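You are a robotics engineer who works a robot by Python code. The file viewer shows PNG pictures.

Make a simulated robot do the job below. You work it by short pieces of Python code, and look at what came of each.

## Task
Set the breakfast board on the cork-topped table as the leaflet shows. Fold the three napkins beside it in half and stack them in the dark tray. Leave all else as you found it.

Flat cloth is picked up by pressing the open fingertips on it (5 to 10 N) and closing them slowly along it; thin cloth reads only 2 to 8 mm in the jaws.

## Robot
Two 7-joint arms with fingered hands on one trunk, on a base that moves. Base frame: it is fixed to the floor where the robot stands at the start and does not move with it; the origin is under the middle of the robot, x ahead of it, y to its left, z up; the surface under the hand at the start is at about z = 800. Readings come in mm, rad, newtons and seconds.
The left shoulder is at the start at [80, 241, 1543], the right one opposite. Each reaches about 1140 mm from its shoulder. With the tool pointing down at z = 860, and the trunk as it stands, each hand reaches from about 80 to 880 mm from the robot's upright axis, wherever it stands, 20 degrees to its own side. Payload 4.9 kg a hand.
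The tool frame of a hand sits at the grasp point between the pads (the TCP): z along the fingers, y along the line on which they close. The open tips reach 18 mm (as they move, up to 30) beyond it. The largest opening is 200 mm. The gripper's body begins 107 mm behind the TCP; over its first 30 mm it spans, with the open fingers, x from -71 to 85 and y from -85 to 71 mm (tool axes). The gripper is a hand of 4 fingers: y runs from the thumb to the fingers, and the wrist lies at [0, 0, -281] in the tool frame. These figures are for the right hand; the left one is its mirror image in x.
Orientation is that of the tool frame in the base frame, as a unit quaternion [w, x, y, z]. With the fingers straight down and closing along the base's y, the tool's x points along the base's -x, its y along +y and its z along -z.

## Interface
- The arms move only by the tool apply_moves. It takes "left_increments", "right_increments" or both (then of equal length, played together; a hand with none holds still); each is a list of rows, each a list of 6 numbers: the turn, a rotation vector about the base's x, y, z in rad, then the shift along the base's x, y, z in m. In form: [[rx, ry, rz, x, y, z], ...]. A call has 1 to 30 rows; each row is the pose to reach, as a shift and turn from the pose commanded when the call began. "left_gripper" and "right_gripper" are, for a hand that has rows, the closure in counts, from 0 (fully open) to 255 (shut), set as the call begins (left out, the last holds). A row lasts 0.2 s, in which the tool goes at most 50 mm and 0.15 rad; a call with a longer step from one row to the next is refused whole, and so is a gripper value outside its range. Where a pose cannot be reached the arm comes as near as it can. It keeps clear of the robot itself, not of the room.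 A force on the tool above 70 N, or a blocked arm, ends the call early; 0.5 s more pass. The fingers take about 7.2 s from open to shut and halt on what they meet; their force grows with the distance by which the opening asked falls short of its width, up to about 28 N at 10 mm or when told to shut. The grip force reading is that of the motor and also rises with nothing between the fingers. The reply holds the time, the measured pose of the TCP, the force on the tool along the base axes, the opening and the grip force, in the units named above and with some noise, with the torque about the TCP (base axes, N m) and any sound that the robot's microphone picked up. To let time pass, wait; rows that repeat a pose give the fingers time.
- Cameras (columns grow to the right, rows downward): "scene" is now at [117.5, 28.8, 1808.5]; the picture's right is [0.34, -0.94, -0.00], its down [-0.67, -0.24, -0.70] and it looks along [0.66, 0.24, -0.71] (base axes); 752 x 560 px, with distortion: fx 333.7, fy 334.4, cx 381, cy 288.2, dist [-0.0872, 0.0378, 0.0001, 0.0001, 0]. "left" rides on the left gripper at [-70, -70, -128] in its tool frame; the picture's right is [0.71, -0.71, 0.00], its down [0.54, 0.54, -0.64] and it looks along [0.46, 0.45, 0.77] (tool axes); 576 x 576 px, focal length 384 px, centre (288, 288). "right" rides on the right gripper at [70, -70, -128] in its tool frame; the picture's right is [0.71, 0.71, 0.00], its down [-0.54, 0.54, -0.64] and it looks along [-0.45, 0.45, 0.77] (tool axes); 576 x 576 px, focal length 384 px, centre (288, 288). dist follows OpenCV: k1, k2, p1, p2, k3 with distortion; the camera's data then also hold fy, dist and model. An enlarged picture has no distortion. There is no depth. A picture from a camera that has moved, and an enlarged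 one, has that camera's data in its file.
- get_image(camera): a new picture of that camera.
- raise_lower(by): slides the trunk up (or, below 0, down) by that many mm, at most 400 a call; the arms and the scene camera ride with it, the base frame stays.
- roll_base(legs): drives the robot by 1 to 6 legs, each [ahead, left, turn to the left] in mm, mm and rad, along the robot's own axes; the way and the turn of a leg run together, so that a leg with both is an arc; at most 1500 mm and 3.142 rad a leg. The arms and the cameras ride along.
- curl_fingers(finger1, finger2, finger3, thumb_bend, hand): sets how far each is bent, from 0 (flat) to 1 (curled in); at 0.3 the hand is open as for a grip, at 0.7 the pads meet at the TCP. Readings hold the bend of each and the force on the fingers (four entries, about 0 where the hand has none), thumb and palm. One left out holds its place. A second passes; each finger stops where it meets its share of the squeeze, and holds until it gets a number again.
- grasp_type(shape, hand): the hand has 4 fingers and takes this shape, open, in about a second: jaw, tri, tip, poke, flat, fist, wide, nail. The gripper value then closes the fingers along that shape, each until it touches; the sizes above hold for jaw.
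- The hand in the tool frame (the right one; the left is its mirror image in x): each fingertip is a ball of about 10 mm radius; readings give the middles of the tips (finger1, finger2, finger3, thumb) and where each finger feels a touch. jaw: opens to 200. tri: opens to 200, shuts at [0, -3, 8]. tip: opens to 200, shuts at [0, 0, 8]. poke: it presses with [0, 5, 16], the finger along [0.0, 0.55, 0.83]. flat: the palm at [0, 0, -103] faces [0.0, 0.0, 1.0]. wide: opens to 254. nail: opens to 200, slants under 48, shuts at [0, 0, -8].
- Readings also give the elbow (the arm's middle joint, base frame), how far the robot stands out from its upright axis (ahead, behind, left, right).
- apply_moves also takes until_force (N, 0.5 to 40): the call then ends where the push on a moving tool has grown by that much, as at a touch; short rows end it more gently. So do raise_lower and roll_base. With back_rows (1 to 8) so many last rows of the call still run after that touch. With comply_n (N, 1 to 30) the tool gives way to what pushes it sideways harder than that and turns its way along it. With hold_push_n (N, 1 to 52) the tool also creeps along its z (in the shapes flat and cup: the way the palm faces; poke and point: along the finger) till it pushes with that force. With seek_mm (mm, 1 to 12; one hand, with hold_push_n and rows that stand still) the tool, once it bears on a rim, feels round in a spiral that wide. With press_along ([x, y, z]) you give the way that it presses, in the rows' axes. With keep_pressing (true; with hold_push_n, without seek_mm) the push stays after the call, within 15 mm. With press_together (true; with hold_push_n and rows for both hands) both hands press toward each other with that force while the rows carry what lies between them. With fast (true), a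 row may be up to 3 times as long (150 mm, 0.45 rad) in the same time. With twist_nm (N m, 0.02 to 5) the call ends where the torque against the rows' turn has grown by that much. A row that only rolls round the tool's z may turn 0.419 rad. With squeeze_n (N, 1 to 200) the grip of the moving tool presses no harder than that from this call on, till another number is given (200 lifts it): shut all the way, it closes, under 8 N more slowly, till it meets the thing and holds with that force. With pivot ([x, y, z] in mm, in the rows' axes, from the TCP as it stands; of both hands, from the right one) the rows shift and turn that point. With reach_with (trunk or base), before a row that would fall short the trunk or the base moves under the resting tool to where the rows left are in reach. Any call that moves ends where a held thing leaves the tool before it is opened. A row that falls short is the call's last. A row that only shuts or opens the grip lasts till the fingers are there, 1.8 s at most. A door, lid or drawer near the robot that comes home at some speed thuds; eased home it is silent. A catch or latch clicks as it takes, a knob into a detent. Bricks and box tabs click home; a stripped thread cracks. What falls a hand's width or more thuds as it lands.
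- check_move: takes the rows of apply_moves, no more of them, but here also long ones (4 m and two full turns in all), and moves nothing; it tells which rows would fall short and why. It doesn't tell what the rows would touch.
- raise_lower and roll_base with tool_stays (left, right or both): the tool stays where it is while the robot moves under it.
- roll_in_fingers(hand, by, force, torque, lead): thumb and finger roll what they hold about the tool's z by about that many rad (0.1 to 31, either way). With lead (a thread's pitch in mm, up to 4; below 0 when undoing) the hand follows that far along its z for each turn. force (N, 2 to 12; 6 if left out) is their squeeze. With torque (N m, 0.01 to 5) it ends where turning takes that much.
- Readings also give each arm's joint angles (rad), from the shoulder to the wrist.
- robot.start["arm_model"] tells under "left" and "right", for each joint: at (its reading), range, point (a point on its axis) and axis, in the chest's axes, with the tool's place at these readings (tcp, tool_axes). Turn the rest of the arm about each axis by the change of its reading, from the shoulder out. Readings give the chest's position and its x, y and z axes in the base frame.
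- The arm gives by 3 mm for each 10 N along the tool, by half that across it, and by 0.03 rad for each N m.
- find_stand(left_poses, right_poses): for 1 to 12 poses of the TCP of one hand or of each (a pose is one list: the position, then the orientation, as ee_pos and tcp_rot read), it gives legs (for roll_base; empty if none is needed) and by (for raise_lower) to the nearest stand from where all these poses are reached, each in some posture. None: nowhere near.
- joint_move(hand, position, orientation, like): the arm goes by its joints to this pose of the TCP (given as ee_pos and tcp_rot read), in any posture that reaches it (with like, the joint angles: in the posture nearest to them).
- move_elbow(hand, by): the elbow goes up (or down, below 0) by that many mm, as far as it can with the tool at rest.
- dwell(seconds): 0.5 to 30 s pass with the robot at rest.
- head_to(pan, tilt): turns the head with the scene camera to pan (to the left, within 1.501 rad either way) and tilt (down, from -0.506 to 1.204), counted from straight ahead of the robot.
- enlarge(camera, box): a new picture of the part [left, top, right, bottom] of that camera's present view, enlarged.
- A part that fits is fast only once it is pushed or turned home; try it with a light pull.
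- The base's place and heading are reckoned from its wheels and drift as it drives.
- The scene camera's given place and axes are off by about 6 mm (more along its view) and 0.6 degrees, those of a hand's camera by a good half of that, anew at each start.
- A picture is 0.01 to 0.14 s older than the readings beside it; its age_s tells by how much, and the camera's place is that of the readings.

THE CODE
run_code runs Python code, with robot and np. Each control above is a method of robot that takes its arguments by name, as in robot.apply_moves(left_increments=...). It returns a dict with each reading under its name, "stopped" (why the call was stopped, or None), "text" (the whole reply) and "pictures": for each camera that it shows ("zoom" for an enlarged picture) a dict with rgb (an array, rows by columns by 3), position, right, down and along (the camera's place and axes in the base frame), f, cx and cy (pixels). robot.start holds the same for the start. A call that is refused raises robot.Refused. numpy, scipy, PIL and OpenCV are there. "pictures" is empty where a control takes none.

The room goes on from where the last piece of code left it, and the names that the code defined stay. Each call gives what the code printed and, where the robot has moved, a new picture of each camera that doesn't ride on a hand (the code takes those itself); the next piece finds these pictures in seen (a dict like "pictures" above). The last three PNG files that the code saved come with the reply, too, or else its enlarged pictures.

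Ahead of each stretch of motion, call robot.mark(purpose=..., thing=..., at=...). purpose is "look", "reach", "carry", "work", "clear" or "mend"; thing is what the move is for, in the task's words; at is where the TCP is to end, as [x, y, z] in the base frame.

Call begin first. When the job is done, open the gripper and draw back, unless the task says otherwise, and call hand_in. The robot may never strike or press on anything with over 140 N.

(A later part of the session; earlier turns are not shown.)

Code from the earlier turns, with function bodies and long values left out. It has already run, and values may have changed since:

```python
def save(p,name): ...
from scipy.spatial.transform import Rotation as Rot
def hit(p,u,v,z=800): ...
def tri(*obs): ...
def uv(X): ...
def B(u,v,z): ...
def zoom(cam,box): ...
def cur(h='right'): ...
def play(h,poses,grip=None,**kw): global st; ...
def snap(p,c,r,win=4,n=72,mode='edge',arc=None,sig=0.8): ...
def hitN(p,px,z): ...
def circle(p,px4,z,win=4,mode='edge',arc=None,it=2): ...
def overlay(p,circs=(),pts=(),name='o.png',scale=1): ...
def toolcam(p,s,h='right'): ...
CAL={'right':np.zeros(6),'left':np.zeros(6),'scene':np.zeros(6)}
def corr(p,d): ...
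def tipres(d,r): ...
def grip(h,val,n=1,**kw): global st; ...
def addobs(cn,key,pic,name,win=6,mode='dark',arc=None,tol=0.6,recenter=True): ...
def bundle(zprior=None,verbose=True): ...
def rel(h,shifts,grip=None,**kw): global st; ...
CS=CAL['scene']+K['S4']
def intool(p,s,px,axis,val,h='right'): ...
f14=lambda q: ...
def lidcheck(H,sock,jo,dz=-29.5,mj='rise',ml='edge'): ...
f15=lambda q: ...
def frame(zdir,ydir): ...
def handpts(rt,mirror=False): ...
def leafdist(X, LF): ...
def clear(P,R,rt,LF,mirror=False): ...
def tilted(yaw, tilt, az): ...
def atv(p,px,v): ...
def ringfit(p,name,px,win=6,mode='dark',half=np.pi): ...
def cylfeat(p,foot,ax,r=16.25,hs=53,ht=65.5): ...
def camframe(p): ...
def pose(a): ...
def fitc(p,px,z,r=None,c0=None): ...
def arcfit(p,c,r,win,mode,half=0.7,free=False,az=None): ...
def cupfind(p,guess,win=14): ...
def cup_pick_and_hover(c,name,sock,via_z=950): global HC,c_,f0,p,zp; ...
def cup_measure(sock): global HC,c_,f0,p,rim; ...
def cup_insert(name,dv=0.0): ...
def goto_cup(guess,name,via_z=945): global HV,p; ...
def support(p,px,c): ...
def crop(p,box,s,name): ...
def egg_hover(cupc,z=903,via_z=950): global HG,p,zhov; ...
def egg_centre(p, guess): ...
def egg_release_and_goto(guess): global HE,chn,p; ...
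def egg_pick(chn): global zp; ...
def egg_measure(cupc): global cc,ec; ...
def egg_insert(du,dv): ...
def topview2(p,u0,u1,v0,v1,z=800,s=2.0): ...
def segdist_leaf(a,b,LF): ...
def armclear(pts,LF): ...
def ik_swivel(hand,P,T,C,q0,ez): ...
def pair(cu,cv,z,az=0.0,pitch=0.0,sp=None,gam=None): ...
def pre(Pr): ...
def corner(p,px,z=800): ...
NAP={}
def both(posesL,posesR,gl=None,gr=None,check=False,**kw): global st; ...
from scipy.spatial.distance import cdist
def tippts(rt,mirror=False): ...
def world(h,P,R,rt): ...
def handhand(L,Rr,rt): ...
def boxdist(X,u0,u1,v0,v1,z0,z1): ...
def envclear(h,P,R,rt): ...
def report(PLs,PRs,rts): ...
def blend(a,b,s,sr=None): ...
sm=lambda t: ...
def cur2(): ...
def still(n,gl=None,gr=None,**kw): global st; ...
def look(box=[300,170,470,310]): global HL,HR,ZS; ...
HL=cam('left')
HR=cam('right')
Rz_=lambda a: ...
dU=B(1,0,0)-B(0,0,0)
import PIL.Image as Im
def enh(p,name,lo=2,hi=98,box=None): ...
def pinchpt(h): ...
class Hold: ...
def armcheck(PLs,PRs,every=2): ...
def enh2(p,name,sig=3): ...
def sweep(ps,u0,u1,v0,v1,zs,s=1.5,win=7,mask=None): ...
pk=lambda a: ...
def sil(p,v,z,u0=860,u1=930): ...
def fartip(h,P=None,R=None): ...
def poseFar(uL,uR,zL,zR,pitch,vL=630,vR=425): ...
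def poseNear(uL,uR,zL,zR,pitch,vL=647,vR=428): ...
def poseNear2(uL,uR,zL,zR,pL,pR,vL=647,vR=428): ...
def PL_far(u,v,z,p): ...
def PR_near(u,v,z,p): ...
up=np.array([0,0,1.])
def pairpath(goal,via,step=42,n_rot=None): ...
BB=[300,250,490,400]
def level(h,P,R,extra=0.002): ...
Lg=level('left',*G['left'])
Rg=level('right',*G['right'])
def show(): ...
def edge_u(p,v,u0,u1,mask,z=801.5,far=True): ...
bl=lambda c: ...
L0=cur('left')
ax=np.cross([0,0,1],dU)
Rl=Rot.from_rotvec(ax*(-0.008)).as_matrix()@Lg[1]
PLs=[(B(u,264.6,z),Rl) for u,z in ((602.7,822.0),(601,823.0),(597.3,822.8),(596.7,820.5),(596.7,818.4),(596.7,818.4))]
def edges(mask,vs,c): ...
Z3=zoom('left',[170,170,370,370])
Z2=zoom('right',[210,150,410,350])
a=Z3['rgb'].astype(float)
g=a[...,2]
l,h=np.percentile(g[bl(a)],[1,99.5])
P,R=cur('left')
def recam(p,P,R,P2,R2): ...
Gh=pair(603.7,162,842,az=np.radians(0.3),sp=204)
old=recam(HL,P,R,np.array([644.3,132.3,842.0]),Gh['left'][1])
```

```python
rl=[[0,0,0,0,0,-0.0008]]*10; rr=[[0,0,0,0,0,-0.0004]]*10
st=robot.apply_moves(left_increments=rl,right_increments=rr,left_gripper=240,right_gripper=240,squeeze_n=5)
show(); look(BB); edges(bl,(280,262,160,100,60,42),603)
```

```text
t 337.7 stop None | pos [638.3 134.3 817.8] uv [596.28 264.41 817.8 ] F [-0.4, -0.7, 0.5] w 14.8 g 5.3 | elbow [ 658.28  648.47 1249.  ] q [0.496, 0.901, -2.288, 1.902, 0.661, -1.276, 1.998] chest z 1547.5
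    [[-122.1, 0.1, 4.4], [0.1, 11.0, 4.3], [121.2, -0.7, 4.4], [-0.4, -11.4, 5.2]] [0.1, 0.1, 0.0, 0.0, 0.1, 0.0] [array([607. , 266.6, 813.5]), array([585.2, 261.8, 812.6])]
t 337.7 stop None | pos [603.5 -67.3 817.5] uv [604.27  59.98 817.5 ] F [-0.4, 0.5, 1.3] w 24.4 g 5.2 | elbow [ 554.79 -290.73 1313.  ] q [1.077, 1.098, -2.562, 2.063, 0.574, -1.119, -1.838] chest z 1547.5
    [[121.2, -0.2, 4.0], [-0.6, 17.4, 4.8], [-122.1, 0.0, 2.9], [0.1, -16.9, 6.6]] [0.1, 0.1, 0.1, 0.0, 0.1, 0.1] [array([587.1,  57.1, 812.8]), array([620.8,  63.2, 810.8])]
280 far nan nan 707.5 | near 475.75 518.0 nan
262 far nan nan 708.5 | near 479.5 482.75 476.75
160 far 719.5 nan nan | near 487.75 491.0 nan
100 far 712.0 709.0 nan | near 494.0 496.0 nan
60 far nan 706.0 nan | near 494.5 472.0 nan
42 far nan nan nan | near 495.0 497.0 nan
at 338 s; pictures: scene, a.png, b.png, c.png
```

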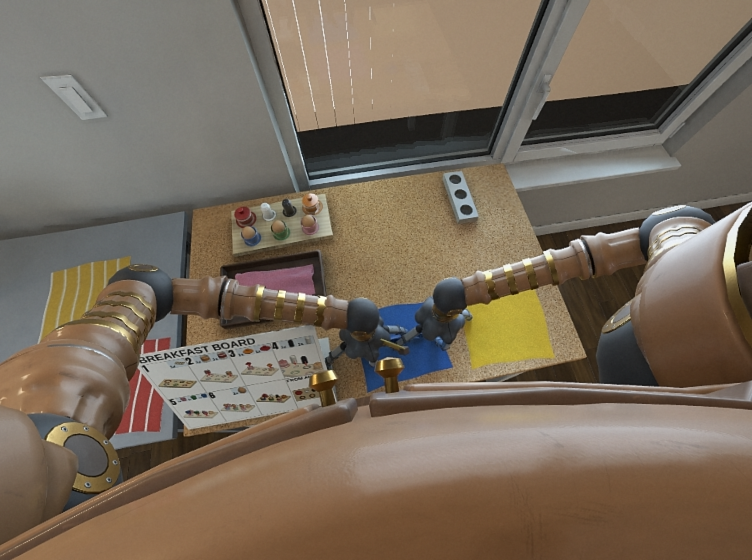

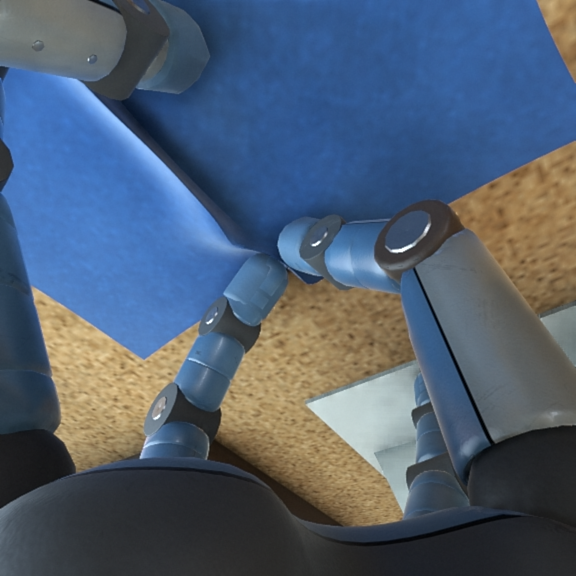

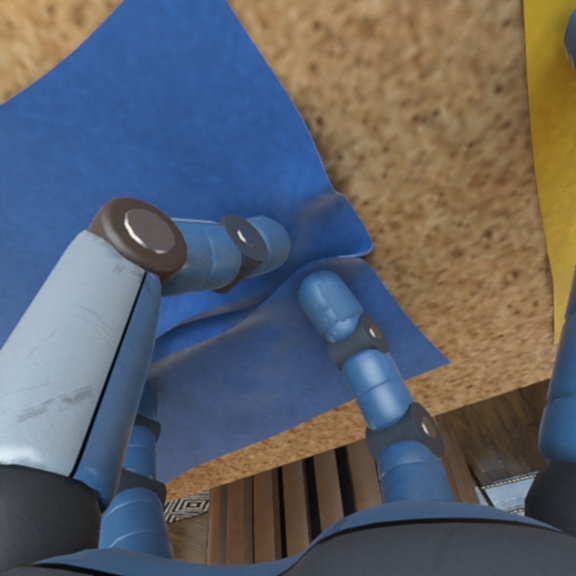

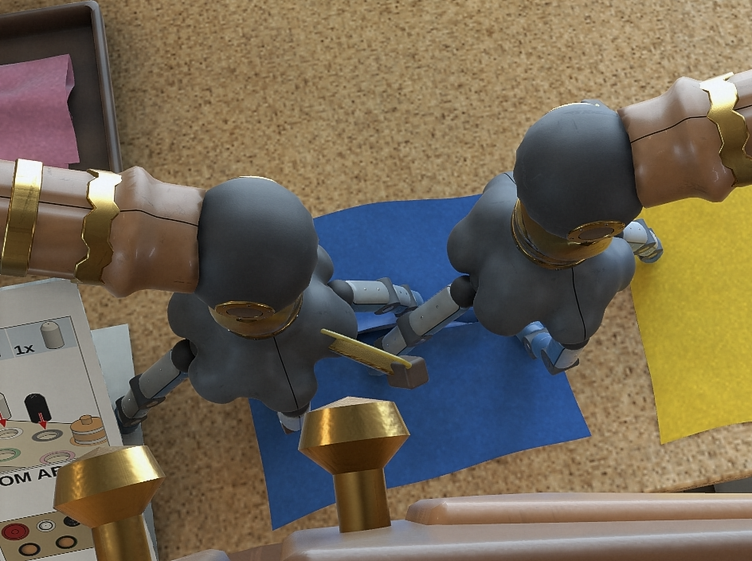

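```python
Z3=zoom('left',[190,170,370,350]); save(Z3,'a.png')
Z2=zoom('right',[210,150,410,350]); save(Z2,'b.png')
a=Z3['rgb'].astype(float); g=a[...,2]; l,h=np.percentile(g[bl(a)],[1,99.5]); Im.fromarray((np.clip((g-l)/(h-l),0,1)*255).astype(np.uint8)).save('c.png')
```

```text
at 338 s; pictures: a.png, b.png, c.png
```

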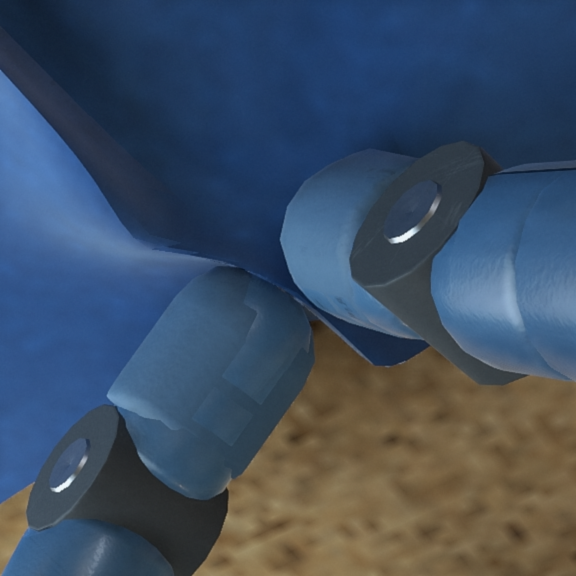

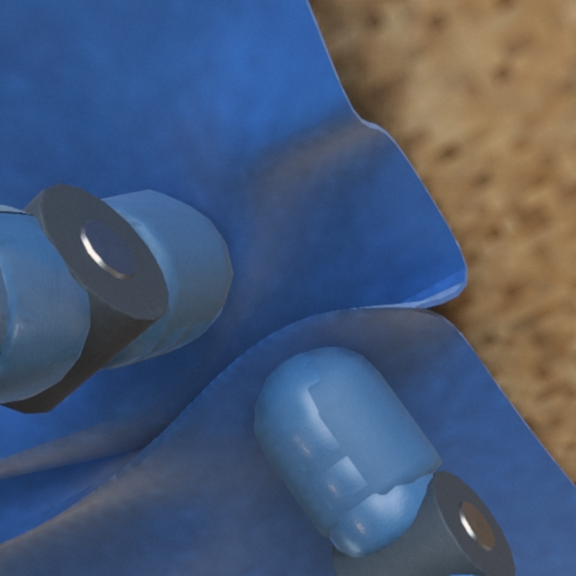

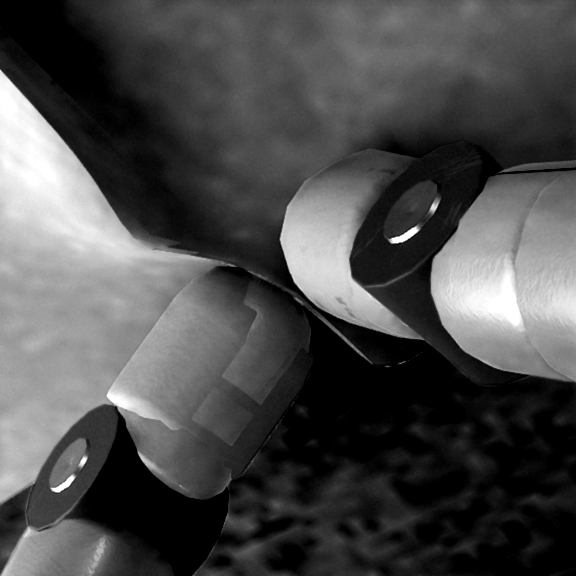

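```python
rl=[[0,0,0,0,0,-0.002]]*6; rr=[[0,0,0,0,0,-0.001]]*6
st=robot.apply_moves(left_increments=rl,right_increments=rr,left_gripper=255,right_gripper=255,squeeze_n=12)
show(); look(BB); edges(bl,(280,262,160,100,60,42),603)
Z3=zoom('left',[190,170,370,350]); save(Z3,'a.png')
Z2=zoom('right',[210,150,410,350]); save(Z2,'b.png')
```

```text
t 339.8 stop None | pos [638.4 134.7 816.8] uv [596.3  264.82 816.8 ] F [-0.4, -0.4, 1.9] w 14.4 g 11.9 | elbow [ 658.49  647.49 1248.  ] q [0.494, 0.899, -2.288, 1.899, 0.663, -1.278, 1.997] chest z 1547.6
    [[-116.3, -0.4, 6.0], [-0.5, 8.8, 3.4], [117.4, -0.8, 5.2], [0.3, -10.8, 5.3]] [0.1, 0.0, 1.0, 0.0, 0.0, 0.0] [array([605. , 266. , 813.4]), array([585.6, 263. , 811.5])]
t 339.8 stop None | pos [604.1 -66.9 816.5] uv [604.77  60.5  816.5 ] F [-1.7, 0.6, 4.4] w 15.9 g 12.4 | elbow [ 555.56 -289.55 1313.  ] q [1.073, 1.096, -2.56, 2.058, 0.578, -1.115, -1.841] chest z 1547.6
    [[115.5, -0.4, 5.6], [-0.9, 7.6, 1.8], [-115.6, 0.5, 5.9], [-0.1, -9.8, 4.2]] [0.0, 0.0, 0.0, 0.0, 0.1, 0.1] [array([597.1,  59.9, 814.7]), array([614.3,  62.5, 812.3])]
280 far nan nan nan | near 480.0 473.75 nan
262 far nan nan 706.0 | near 484.0 498.0 481.25
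160 far 715.75 nan nan | near 491.75 494.0 nan
100 far 707.5 705.25 nan | near 500.0 502.5 nan
60 far nan 700.5 nan | near 503.25 498.5 nan
42 far nan nan nan | near 503.5 505.75 nan
at 343 s; pictures: scene, c.png, a.png, b.png
```

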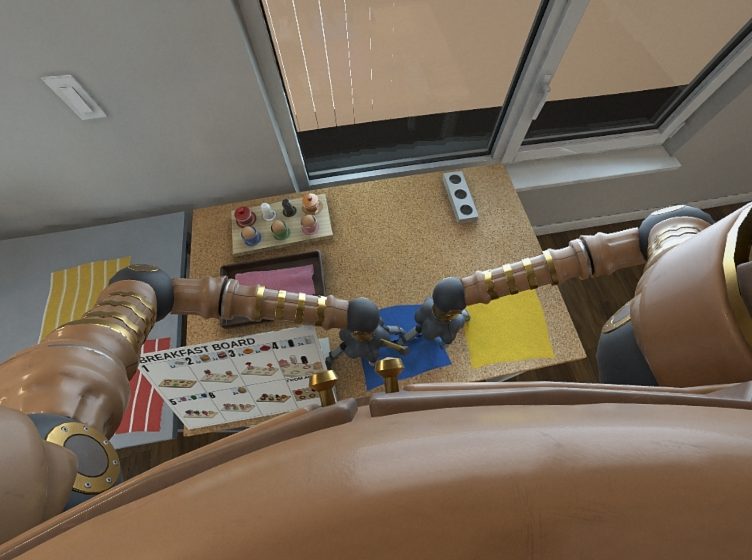

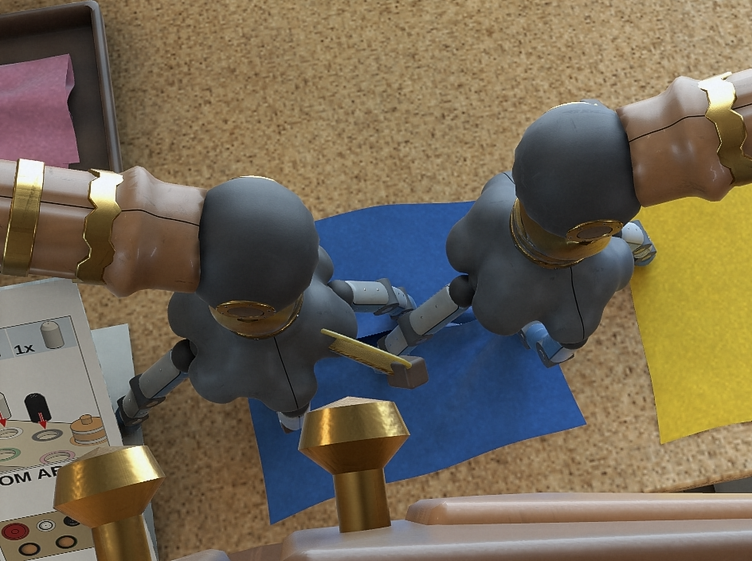

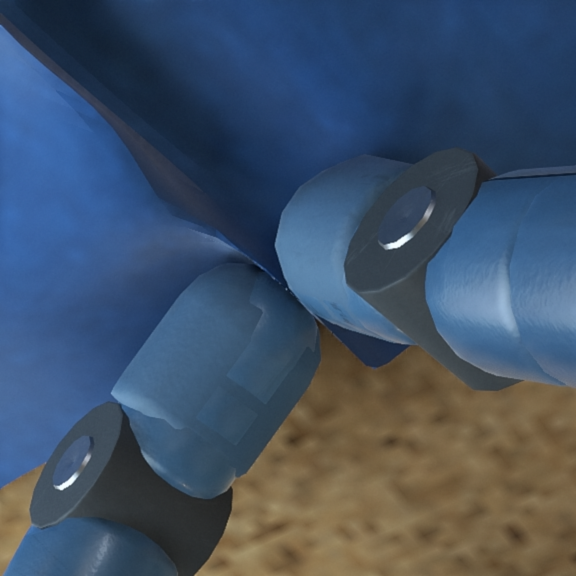

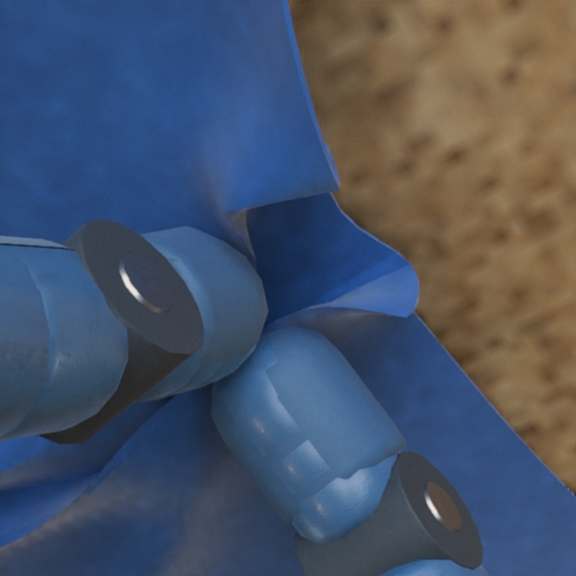

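```python
L0=cur('left'); R0=cur('right')
dz=(3,8,15,24,33,38)
both([(L0[0]+up*d,L0[1]) for d in dz],[(R0[0]+up*d,R0[1]) for d in dz])
show(); look(BB)
```

```text
t 348.0 stop stopped in row 6 (right hand): the held thing left the tool; the commanded pose is now the measured one | pos [638.6 134.  853.5] uv [596.64 264.18 853.5 ] F [-1.1, -0.3, -1.1] w 14.4 g 12.0 | elbow [ 667.12  655.47 1261.  ] q [0.503, 0.935, -2.26, 1.986, 0.689, -1.335, 2.018] chest z 1547.3
t 348.0 stop stopped in row 6 (right hand): the held thing left the tool; the commanded pose is now the measured one | pos [604.4 -67.2 854.3] uv [605.13  60.27 854.3 ] F [0.0, 0.3, -2.0] w 9.6 g 0.1 | elbow [ 561.98 -300.45 1333.  ] q [1.075, 1.148, -2.534, 2.152, 0.604, -1.162, -1.817] chest z 1547.3
t 348.0 stop stopped in row 6 (right hand): the held thing left the tool; the commanded pose is now the measured one | pos [638.6 134.  853.5] uv [596.64 264.18 853.5 ] F [-1.1, -0.3, -1.1] w 14.4 g 12.0 | elbow [ 667.12  655.47 1261.  ] q [0.503, 0.935, -2.26, 1.986, 0.689, -1.335, 2.018] chest z 1547.3
    [[-116.3, -0.4, 6.0], [-0.5, 8.8, 3.4], [114.7, -0.3, 5.8], [0.3, -10.8, 5.3]] [0.1, 0.0, 0.2, 0.0, 0.0, 0.0] [array([605.4, 265.4, 850.1]), array([586. , 262.4, 848.2])]
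t 348.0 stop stopped in row 6 (right hand): the held thing left the tool; the commanded pose is now the measured one | pos [604.4 -67.2 854.3] uv [605.13  60.27 854.3 ] F [0.0, 0.3, -2.0] w 9.6 g 0.1 | elbow [ 561.98 -300.45 1333.  ] q [1.075, 1.148, -2.534, 2.152, 0.604, -1.162, -1.817] chest z 1547.3
    [[134.7, 0.5, -5.2], [0.1, 10.9, 5.3], [-136.3, -0.1, -4.7], [-0.1, -11.5, 7.2]] [0.1, 0.0, 0.0, 0.0, 0.1, 0.1] [array([594.4,  58. , 849.1]), array([616.3,  62.6, 847. ])]
at 349 s; pictures: scene, a.png, b.png, c.png
```

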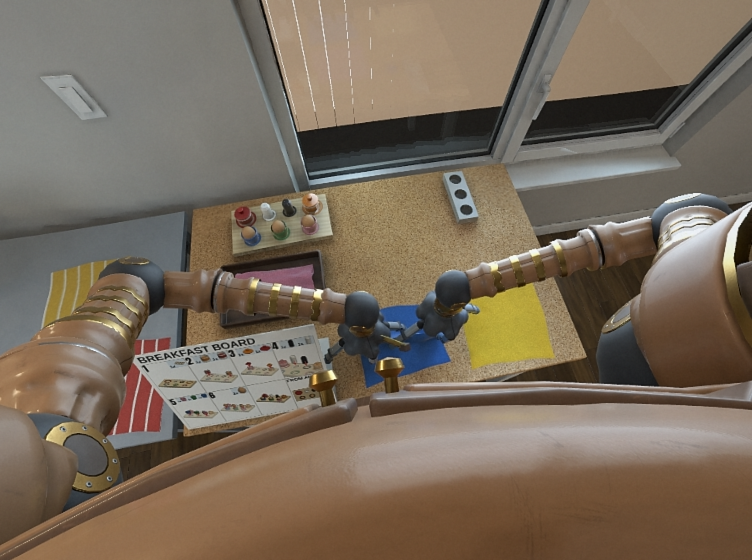

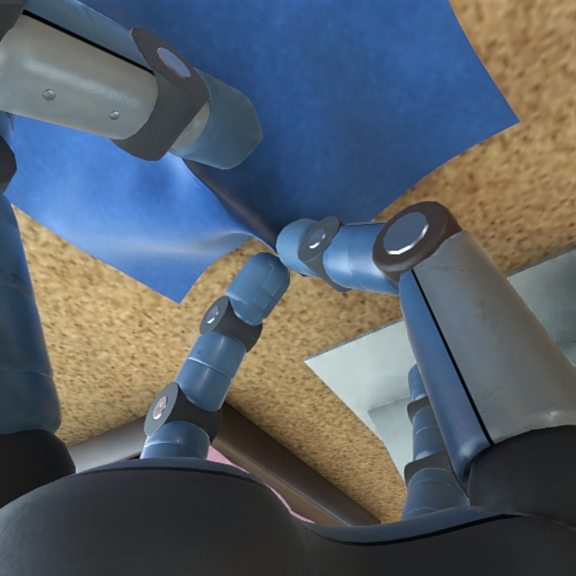

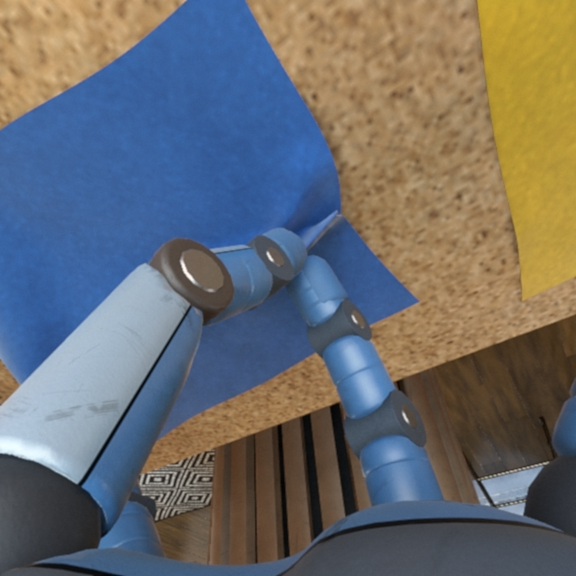

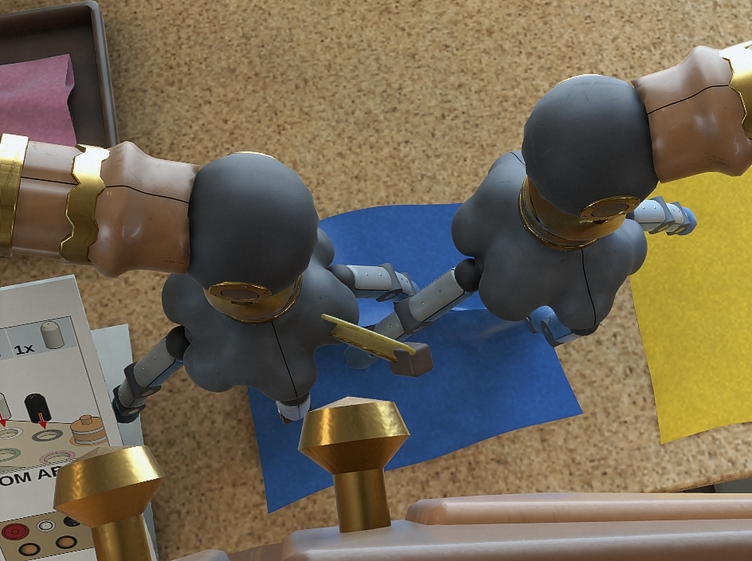

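```python
edges(bl,(280,262,220,160,100,60,42),603)
Z3=zoom('left',[150,120,370,340]); save(Z3,'a.png')
Z2=zoom('right',[220,140,420,340]); save(Z2,'b.png')
Z1=zoom('scene',[375,295,460,365]); save(Z1,'c.png')
```

```text
280 far nan nan nan | near 488.5 493.75 485.5
262 far nan nan 694.0 | near 492.5 493.75 489.75
220 far nan nan nan | near nan 501.25 nan
160 far 715.75 nan 683.75 | near 502.25 503.25 nan
100 far 706.5 704.5 nan | near 509.75 nan nan
60 far nan 700.25 nan | near 512.0 513.25 nan
42 far nan nan nan | near 512.5 513.5 nan
at 354 s; pictures: a.png, b.png, c.png
```

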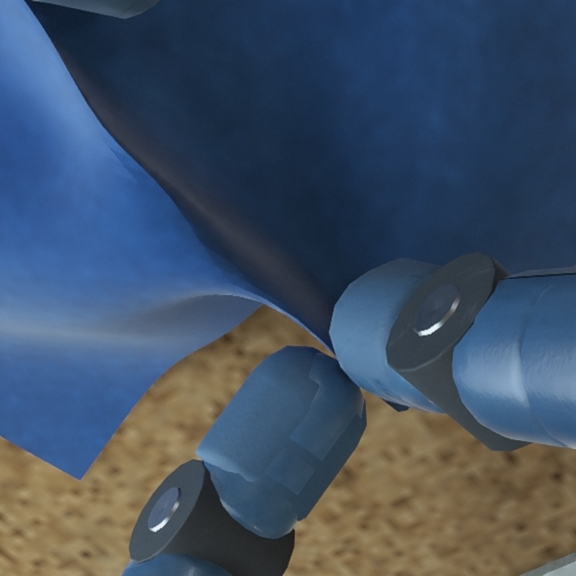

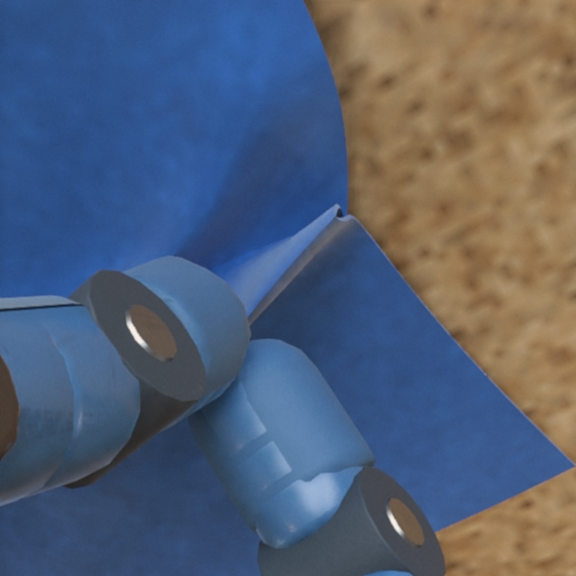

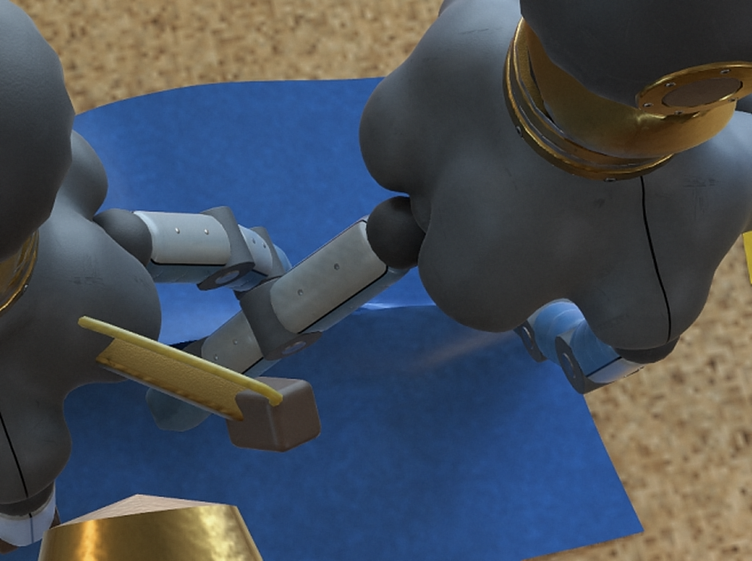

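```python
Z2c=corr(Z2,CAL['right']); Z1c=corr(Z1,CS)
for z in (805,812,820,828,836):
    print(z,'end',uv(hit(Z2c,338,205,z)).round(),'crest',uv(hit(Z2c,255,310,z)).round(),'scene crest',uv(hit(Z1c,400,305,z)).round(),'scene',uv(hit(Z1c,500,340,z)).round())
for px in ((575,466),(440,310),(352,216),(347,150),(330,60),(305,0)): print(px,uv(hit(Z2c,*px,801.5)).round())
for px in ((642,532),(585,393)): print(px,uv(hit(Z1c,*px,801.5)).round())
P,R=cur('left')
for z in (835,845,850,855): print('left end',z,uv(hit(Z3,400,410,z)).round())
print(uv(pinchpt('left')))
```

```text
805 end [597.  39. 805.] crest [586.  62. 805.] scene crest [612.  98. 805.] scene [592.  64. 805.]
812 end [600.  38. 812.] crest [590.  60. 812.] scene crest [611.  99. 812.] scene [590.  66. 812.]
820 end [604.  37. 820.] crest [595.  58. 820.] scene crest [609. 100. 820.] scene [588.  67. 820.]
828 end [609.  35. 828.] crest [600.  55. 828.] scene crest [607. 102. 828.] scene [586.  69. 828.]
836 end [613.  34. 836.] crest [605.  53. 836.] scene crest [605. 103. 836.] scene [585.  71. 836.]
(575, 466) [513.  29. 802.]
(440, 310) [565.  35. 802.]
(352, 216) [591.  39. 802.]
(347, 150) [603.  34. 802.]
(330, 60) [618.  28. 802.]
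(305, 0) [629.  27. 802.]
(642, 532) [512.  31. 802.]
(585, 393) [567.  37. 802.]
left end 835 [599. 283. 835.]
left end 845 [595. 276. 845.]
left end 850 [593. 273. 850.]
left end 855 [591. 269. 855.]
[595.67 263.87 849.15]
at 354 s; pictures: none, as the robot has not moved
```

```python
Rr=Rg[1]
PRs=[(B(u,60,z),Rr) for u,z in ((606,854),(608,853),(611,850),(614,846),(616,840),(616,835))]
L0=cur('left'); print([round(handhand(L0,b,25)) for b in PRs], handhand(L0,(B(597,60,820),Rr),25),handhand(L0,(B(616,60,820),Rr),25))
Z2old=Z2c
```

```text
[2, 0, -3, -6, -8, -7] 11.160411427686137 -7.4564846686264765
at 354 s; pictures: none, as the robot has not moved
```

```python
def tippts2(rt,ri,mirror=False):
    pts=[]; rm=70+(rt-34)*0.5 if rt>34 else 70+(rt-34)*0.6
    act=[(rt,8,10.5),(rt+18*min(1,max(0,(120-rt)/70)),-14,14),(min(rm,95),-52,15),(50,-120,15),(48,-150,23)]
    f=np.clip((145-ri)/29,0,1)
    idle=[(145-29*f,-12+18*f,10.5),(123-15*f,-33+9*f,13.5),(97-7*f,-65+5*f,14.5),(50,-120,15),(48,-150,23)]
    for a in range(4):
        e=np.array([np.cos(a*np.pi/2),np.sin(a*np.pi/2),0]); chain=act if a%2 else idle
        for (r0,z0,s0),(r1,z1,s1) in zip(chain[:-1],chain[1:]):
            for t in np.linspace(0,1,7): pts.append([*(e*(r0+(r1-r0)*t)+[0,0,z0+(z1-z0)*t]),s0+(s1-s0)*t])
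    pts+=[[0,0,-155,56],[0,0,-200,42],[0,0,-240,45],[0,0,-281,50],[70,-70,-128,20],[50,-50,-145,12]]
    pts=np.array(pts)
    if mirror: pts[:,0]*=-1
    return pts
def hh2(L,Rr_,rtL,riL,rtR,riR,v=False):
    a=tippts2(rtL,riL,True); b=tippts2(rtR,riR,False)
    A=L[0]+a[:,:3]@L[1].T; Bq=Rr_[0]+b[:,:3]@Rr_[1].T; d=cdist(A,Bq)-a[:,3][:,None]-b[:,3][None]
    i,j=np.unravel_index(d.argmin(),d.shape)
    return (round(d.min(),1),a[i,:3].round(),b[j,:3].round()) if v else d.min()
for yaw in (0,3,6):
    Ry=Rot.from_rotvec([0,0,np.radians(yaw)]).as_matrix()@Rg[1]
    for u,z in ((605,854),(610,845),(616,835),(616,820),(600,820)):
        print(yaw,u,z,hh2(L0,(B(u,60,z),Ry),10,116,40,145,True))
```

```text
0 605 854 (np.float64(3.3), array([-93.,   0., -54.]), array([-106.,    0.,  -54.]))
0 610 845 (np.float64(-1.5), array([-96.,   0., -48.]), array([-106.,    0.,  -54.]))
0 616 835 (np.float64(-7.2), array([-99.,   0., -42.]), array([-101.,    0.,  -60.]))
0 616 820 (np.float64(-7.3), array([-105.,    0.,  -30.]), array([-97.,   0., -65.]))
0 600 820 (np.float64(8.2), array([-105.,    0.,  -30.]), array([-97.,   0., -65.]))
3 605 854 (np.float64(8.8), array([-93.,   0., -54.]), array([-106.,    0.,  -54.]))
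3 610 845 (np.float64(4.0), array([-96.,   0., -48.]), array([-106.,    0.,  -54.]))
3 616 835 (np.float64(-2.0), array([-99.,   0., -42.]), array([-101.,    0.,  -60.]))
3 616 820 (np.float64(-2.3), array([-105.,    0.,  -30.]), array([-97.,   0., -65.]))
3 600 820 (np.float64(13.3), array([-105.,    0.,  -30.]), array([-97.,   0., -65.]))
6 605 854 (np.float64(14.3), array([-93.,   0., -54.]), array([-106.,    0.,  -54.]))
6 610 845 (np.float64(9.4), array([-96.,   0., -48.]), array([-101.,    0.,  -60.]))
6 616 835 (np.float64(3.3), array([-99.,   0., -42.]), array([-101.,    0.,  -60.]))
6 616 820 (np.float64(2.8), array([-105.,    0.,  -30.]), array([-97.,   0., -65.]))
6 600 820 (np.float64(18.4), array([-105.,    0.,  -30.]), array([-97.,   0., -65.]))
at 354 s; pictures: none, as the robot has not moved
```

```python
def Rright(yaw,pitch):
    Ry=Rot.from_rotvec([0,0,np.radians(yaw)]).as_matrix()@Rg[1]
    return Rot.from_rotvec(ax*pitch).as_matrix()@Ry
PRs=[(B(u,60,z),Rright(y,p)) for u,z,y,p in ((605,854,2,0),(606,854,4,0.005),(607,853,6,0.01),(608,852,6,0.015),(609,850,6,0.02),(610,847,6,0.025),(610,843,6,0.03),(610,838,6,0.03),(610,832,6,0.03))]
print([round(hh2(L0,b,10,116,30,145)) for b in PRs])
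robot.mark(purpose='mend',thing='blue napkin',at=[float(x) for x in B(600,60,820)])
play('right',PRs,grip=177)
show(); look(BB)
Z2=zoom('right',[200,140,440,380]); save(Z2,'b.png')
```

```text
[7, 9, 12, 11, 9, 8, 8, 7, 7]
t 356.5 stop None | pos [609.4 -67.9 832.3] uv [610.17  60.63 832.3 ] F [0.6, 1.8, 0.3] w 62.2 g 0.2 | elbow [ 581.06 -289.23 1335.  ] q [1.019, 1.154, -2.548, 2.084, 0.635, -1.089, -1.906] chest z 1547.3
t 356.5 stop None | pos [638.6 134.1 853.4] uv [596.62 264.28 853.4 ] F [-1.0, -0.3, -1.1] w 14.4 g 12.1 | elbow [ 667.12  655.47 1261.  ] q [0.503, 0.935, -2.26, 1.986, 0.689, -1.335, 2.019] chest z 1547.3
    [[-116.3, -0.4, 6.0], [0.7, 10.0, 4.1], [114.7, -0.3, 5.8], [0.3, -10.8, 5.3]] [0.0, 0.0, 0.1, 0.0, 0.0, 0.0] [array([606.3, 266.9, 849.3]), array([585.9, 262.5, 848.1])]
t 356.5 stop None | pos [609.4 -67.9 832.3] uv [610.17  60.63 832.3 ] F [0.6, 1.8, 0.3] w 62.2 g 0.2 | elbow [ 581.06 -289.23 1335.  ] q [1.019, 1.154, -2.548, 2.084, 0.635, -1.089, -1.906] chest z 1547.3
    [[146.0, -0.6, -13.2], [0.3, 41.2, 8.5], [-146.2, -0.4, -13.7], [0.0, -41.0, 8.0]] [0.0, 0.0, 0.1, 0.1, 0.0, 0.0] [array([570.7,  48.2, 824.7]), array([649.2,  72.7, 823.5])]
at 359 s; pictures: scene, a.png, c.png, b.png
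```

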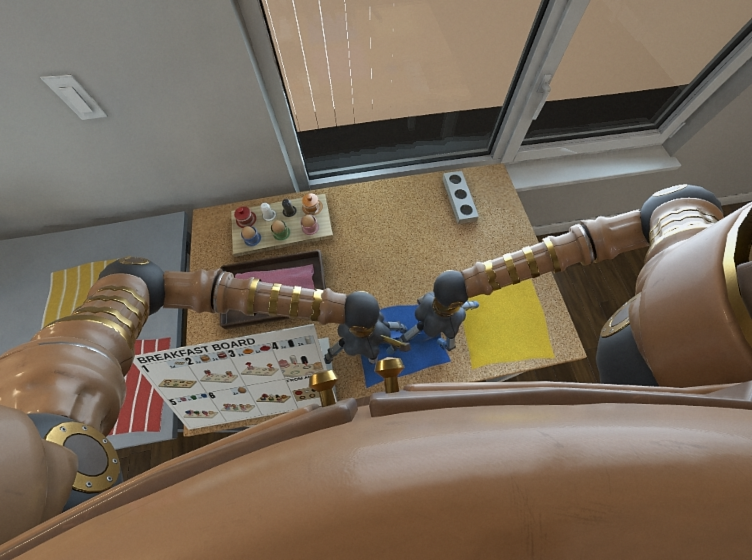

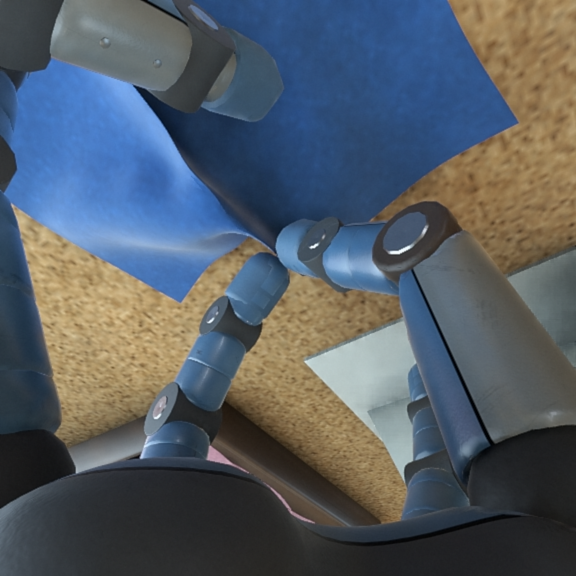

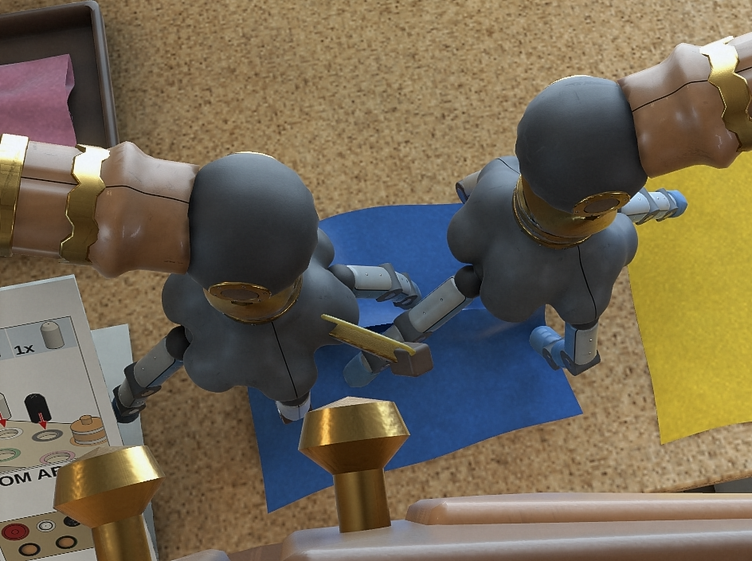

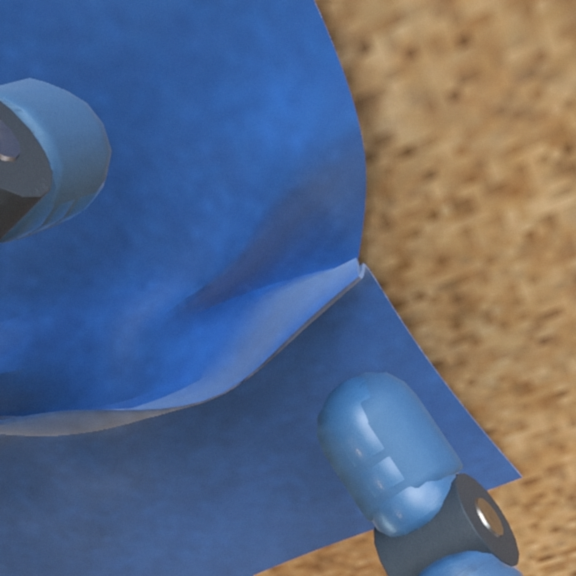

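```python
Z2c=corr(Z2,CAL['right'])
Z1=zoom('scene',[410,315,455,350]); save(Z1,'a.png'); Z1c=corr(Z1,CS)
a=Z1['rgb'].astype(float); g=a[...,2]; l,h=np.percentile(g[bl(a)],[1,99.5]); Im.fromarray((np.clip((g-l)/(h-l),0,1)*255).astype(np.uint8)).save('b.png')
X,e=tri((Z2old,338,205),(Z2c,358,259)); print('end',uv(X).round(1),e)
X,e=tri((Z2old,352,216),(Z2c,367,266)); print('foot',uv(X).round(1),e)
for z in (812,820,828,836): print(z,[uv(hit(Z2c,*px,z)).round()[:2] for px in ((358,259),(300,330),(235,388),(120,420),(0,433))])
```

```text
end [601.7  37.5 814.7] [0.1, 0.1]
foot [596.2  37.3 810.2] [0.1, 0.1]
812 [array([600.,  38.]), array([590.,  54.]), array([582.,  72.]), array([585.,  98.]), array([594., 123.])]
820 [array([605.,  37.]), array([596.,  52.]), array([589.,  69.]), array([592.,  93.]), array([600., 117.])]
828 [array([611.,  35.]), array([602.,  50.]), array([595.,  66.]), array([598.,  89.]), array([606., 111.])]
836 [array([617.,  34.]), array([608.,  48.]), array([602.,  63.]), array([605.,  84.]), array([612., 105.])]
at 362 s; pictures: a.png, b.png
```

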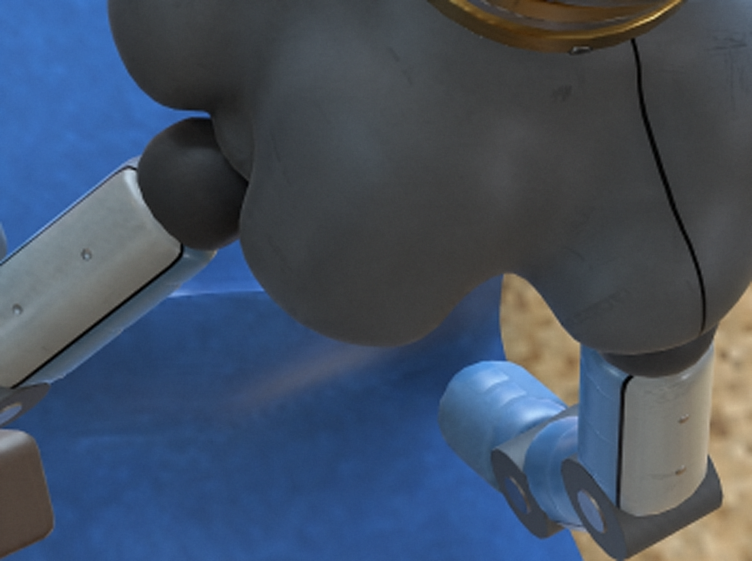

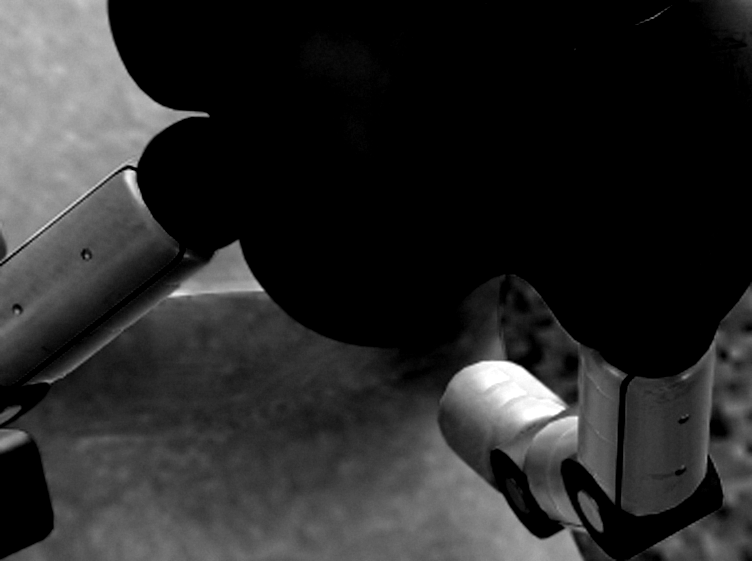

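```python
PRs=[(B(u,60,z),Rright(y,p)) for u,z,y,p in ((610,825,6,0.03),(610,821.2,6,0.03),(610,819.9,6,0.03),(607,819.9,6,0.03),(602,819.9,6,0.03),(597,819.9,6,0.03),(594,819.9,6,0.03))]
play('right',PRs)
show(); look(BB); edges(bl,(280,262,160,100,60,42),603)
Z2=zoom('right',[200,140,440,380]); save(Z2,'b.png'); Z2c=corr(Z2,CAL['right'])
```

```text
t 367.0 stop None | pos [594.1 -65.9 821.4] uv [594.79  59.39 821.4 ] F [3.5, -0.7, 5.3] w 59.9 g 0.1 | elbow [ 551.3  -293.52 1314.  ] q [1.087, 1.101, -2.567, 2.077, 0.592, -1.124, -1.948] chest z 1547.4
t 367.0 stop None | pos [638.5 134.1 853.2] uv [596.52 264.26 853.2 ] F [-0.7, -0.6, -0.6] w 14.1 g 11.9 | elbow [ 667.12  655.47 1261.  ] q [0.503, 0.935, -2.26, 1.986, 0.689, -1.333, 2.018] chest z 1547.4
    [[-116.3, -0.4, 6.0], [0.7, 10.0, 4.1], [114.7, -0.3, 5.8], [-0.4, -10.1, 4.3]] [0.1, 0.0, 0.1, 0.0, 0.1, 0.1] [array([606.2, 266.8, 849.1]), array([586.7, 261.9, 848.9])]
t 367.0 stop None | pos [594.1 -65.9 821.4] uv [594.79  59.39 821.4 ] F [3.5, -0.7, 5.3] w 59.9 g 0.1 | elbow [ 551.3  -293.52 1314.  ] q [1.087, 1.101, -2.567, 2.077, 0.592, -1.124, -1.948] chest z 1547.4
    [[146.0, -0.6, -13.2], [0.3, 41.2, 8.5], [-146.2, -0.4, -13.7], [0.4, -41.7, 9.2]] [0.1, 0.0, 0.0, 0.0, 0.0, 0.0] [array([555.3,  47. , 813.9]), array([634.5,  71.3, 811.2])]
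280 far nan nan nan | near 489.25 459.0 486.25
262 far nan nan 690.0 | near 493.25 480.5 490.0
160 far 706.5 nan 684.0 | near 502.0 503.5 nan
100 far 693.5 691.75 nan | near 509.75 511.25 nan
60 far nan 682.75 nan | near 512.0 nan nan
42 far 713.5 681.25 nan | near 512.5 nan nan
at 369 s; pictures: scene, a.png, c.png, b.png
```

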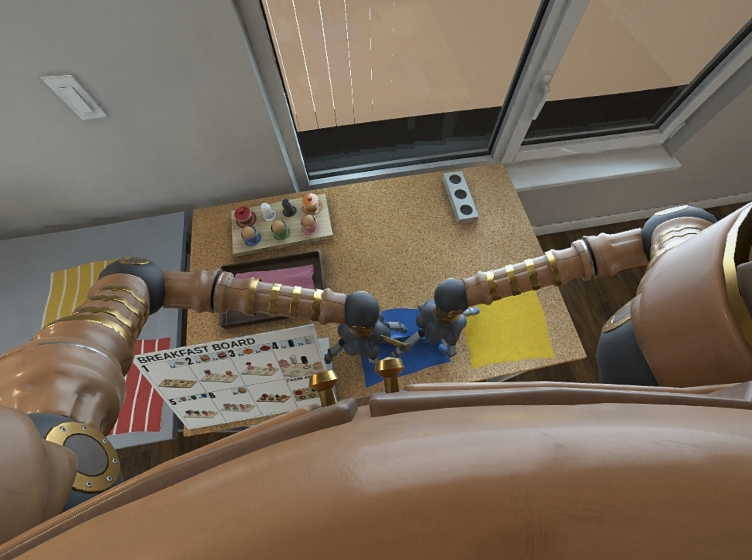

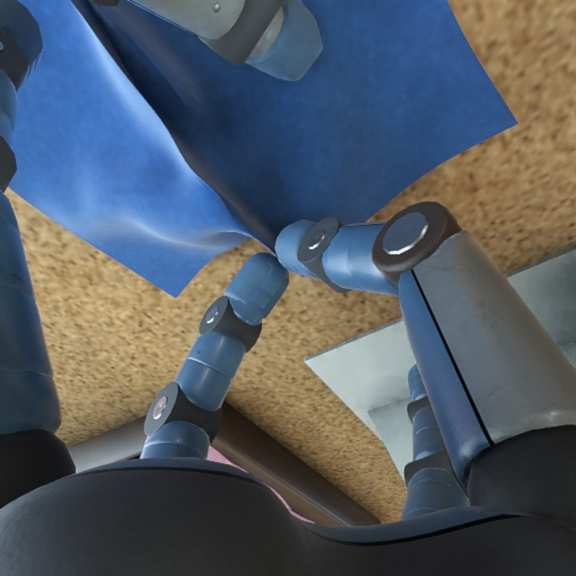

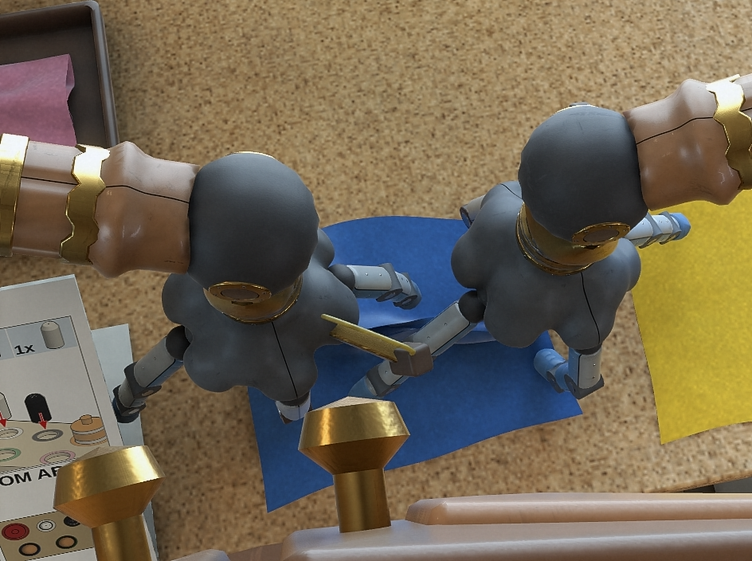

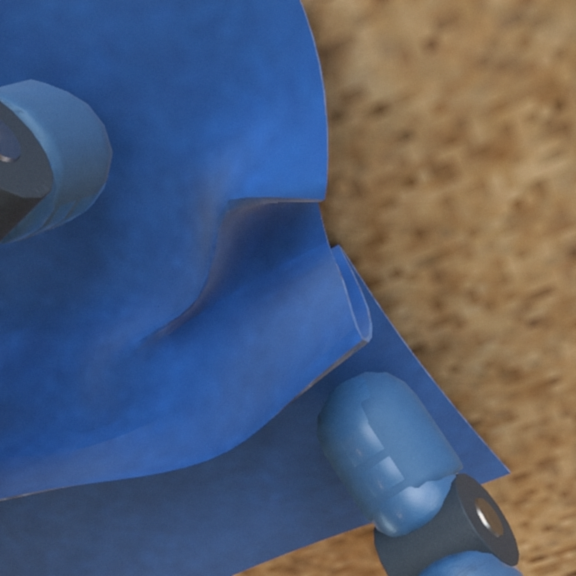

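```python
PRs=[(B(u,60,z),Rright(y,p)) for u,z,y,p in ((594.5,819.3,6,0.012),(594.5,818.6,6,0.0))]
play('right',PRs)
st=robot.apply_moves(right_increments=[[0,0,0,*(dU*d/1000)[:2],-0.0003] for d in (1,2,3,4,5,6,6,6,6)],right_gripper=108)
show(); look(BB); edges(bl,(280,262,160,100,60,42),603)
Z2=zoom('right',[160,100,440,380]); save(Z2,'b.png'); Z2c=corr(Z2,CAL['right'])
```

```text
t 369.7 stop None | pos [593.3 -65.6 819.8] uv [593.94  59.52 819.8 ] F [2.8, -2.4, 12.4] w 60.3 g 0.1 | elbow [ 523.5  -297.41 1298.  ] q [1.159, 1.058, -2.564, 2.08, 0.548, -1.164, -2.004] chest z 1547.7
t 372.3 stop None | pos [638.5 134.2 853.4] uv [596.5  264.35 853.4 ] F [-0.8, -0.6, -0.1] w 14.1 g 12.5 | elbow [ 667.12  655.47 1261.  ] q [0.503, 0.935, -2.26, 1.986, 0.689, -1.333, 2.018] chest z 1547.6
    [[-116.3, -0.4, 6.0], [0.7, 10.0, 4.1], [114.7, -0.3, 5.8], [-0.4, -10.1, 4.3]] [0.0, 0.0, 0.0, 0.0, 0.0, 0.0] [array([606.2, 266.9, 849.3]), array([586.7, 262. , 849.1])]
t 372.3 stop None | pos [600.  -65.4 818.9] uv [600.45  61.11 818.9 ] F [3.0, 1.2, 7.6] w 88.8 g 0.5 | elbow [ 526.43 -296.78 1298.  ] q [1.152, 1.058, -2.553, 2.072, 0.555, -1.157, -2.012] chest z 1547.6
    [[134.5, -0.9, -4.6], [0.0, 50.8, 6.4], [-134.9, 0.3, -4.8], [0.4, -54.7, 8.7]] [0.0, 1.2, 0.0, 0.1, 0.0, 0.0] [array([552. ,  45.8, 812.5]), array([652.7,  77.2, 810.2])]
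280 far nan nan 682.0 | near 489.75 461.75 486.0
262 far nan nan 688.25 | near 493.0 472.25 490.0
160 far 712.0 nan 684.0 | near 500.25 502.75 nan
100 far 702.75 700.75 nan | near 507.25 509.75 nan
60 far nan 698.5 nan | near 508.75 nan nan
42 far 713.25 nan nan | near 509.0 nan nan
at 375 s; pictures: scene, a.png, c.png, b.png
```

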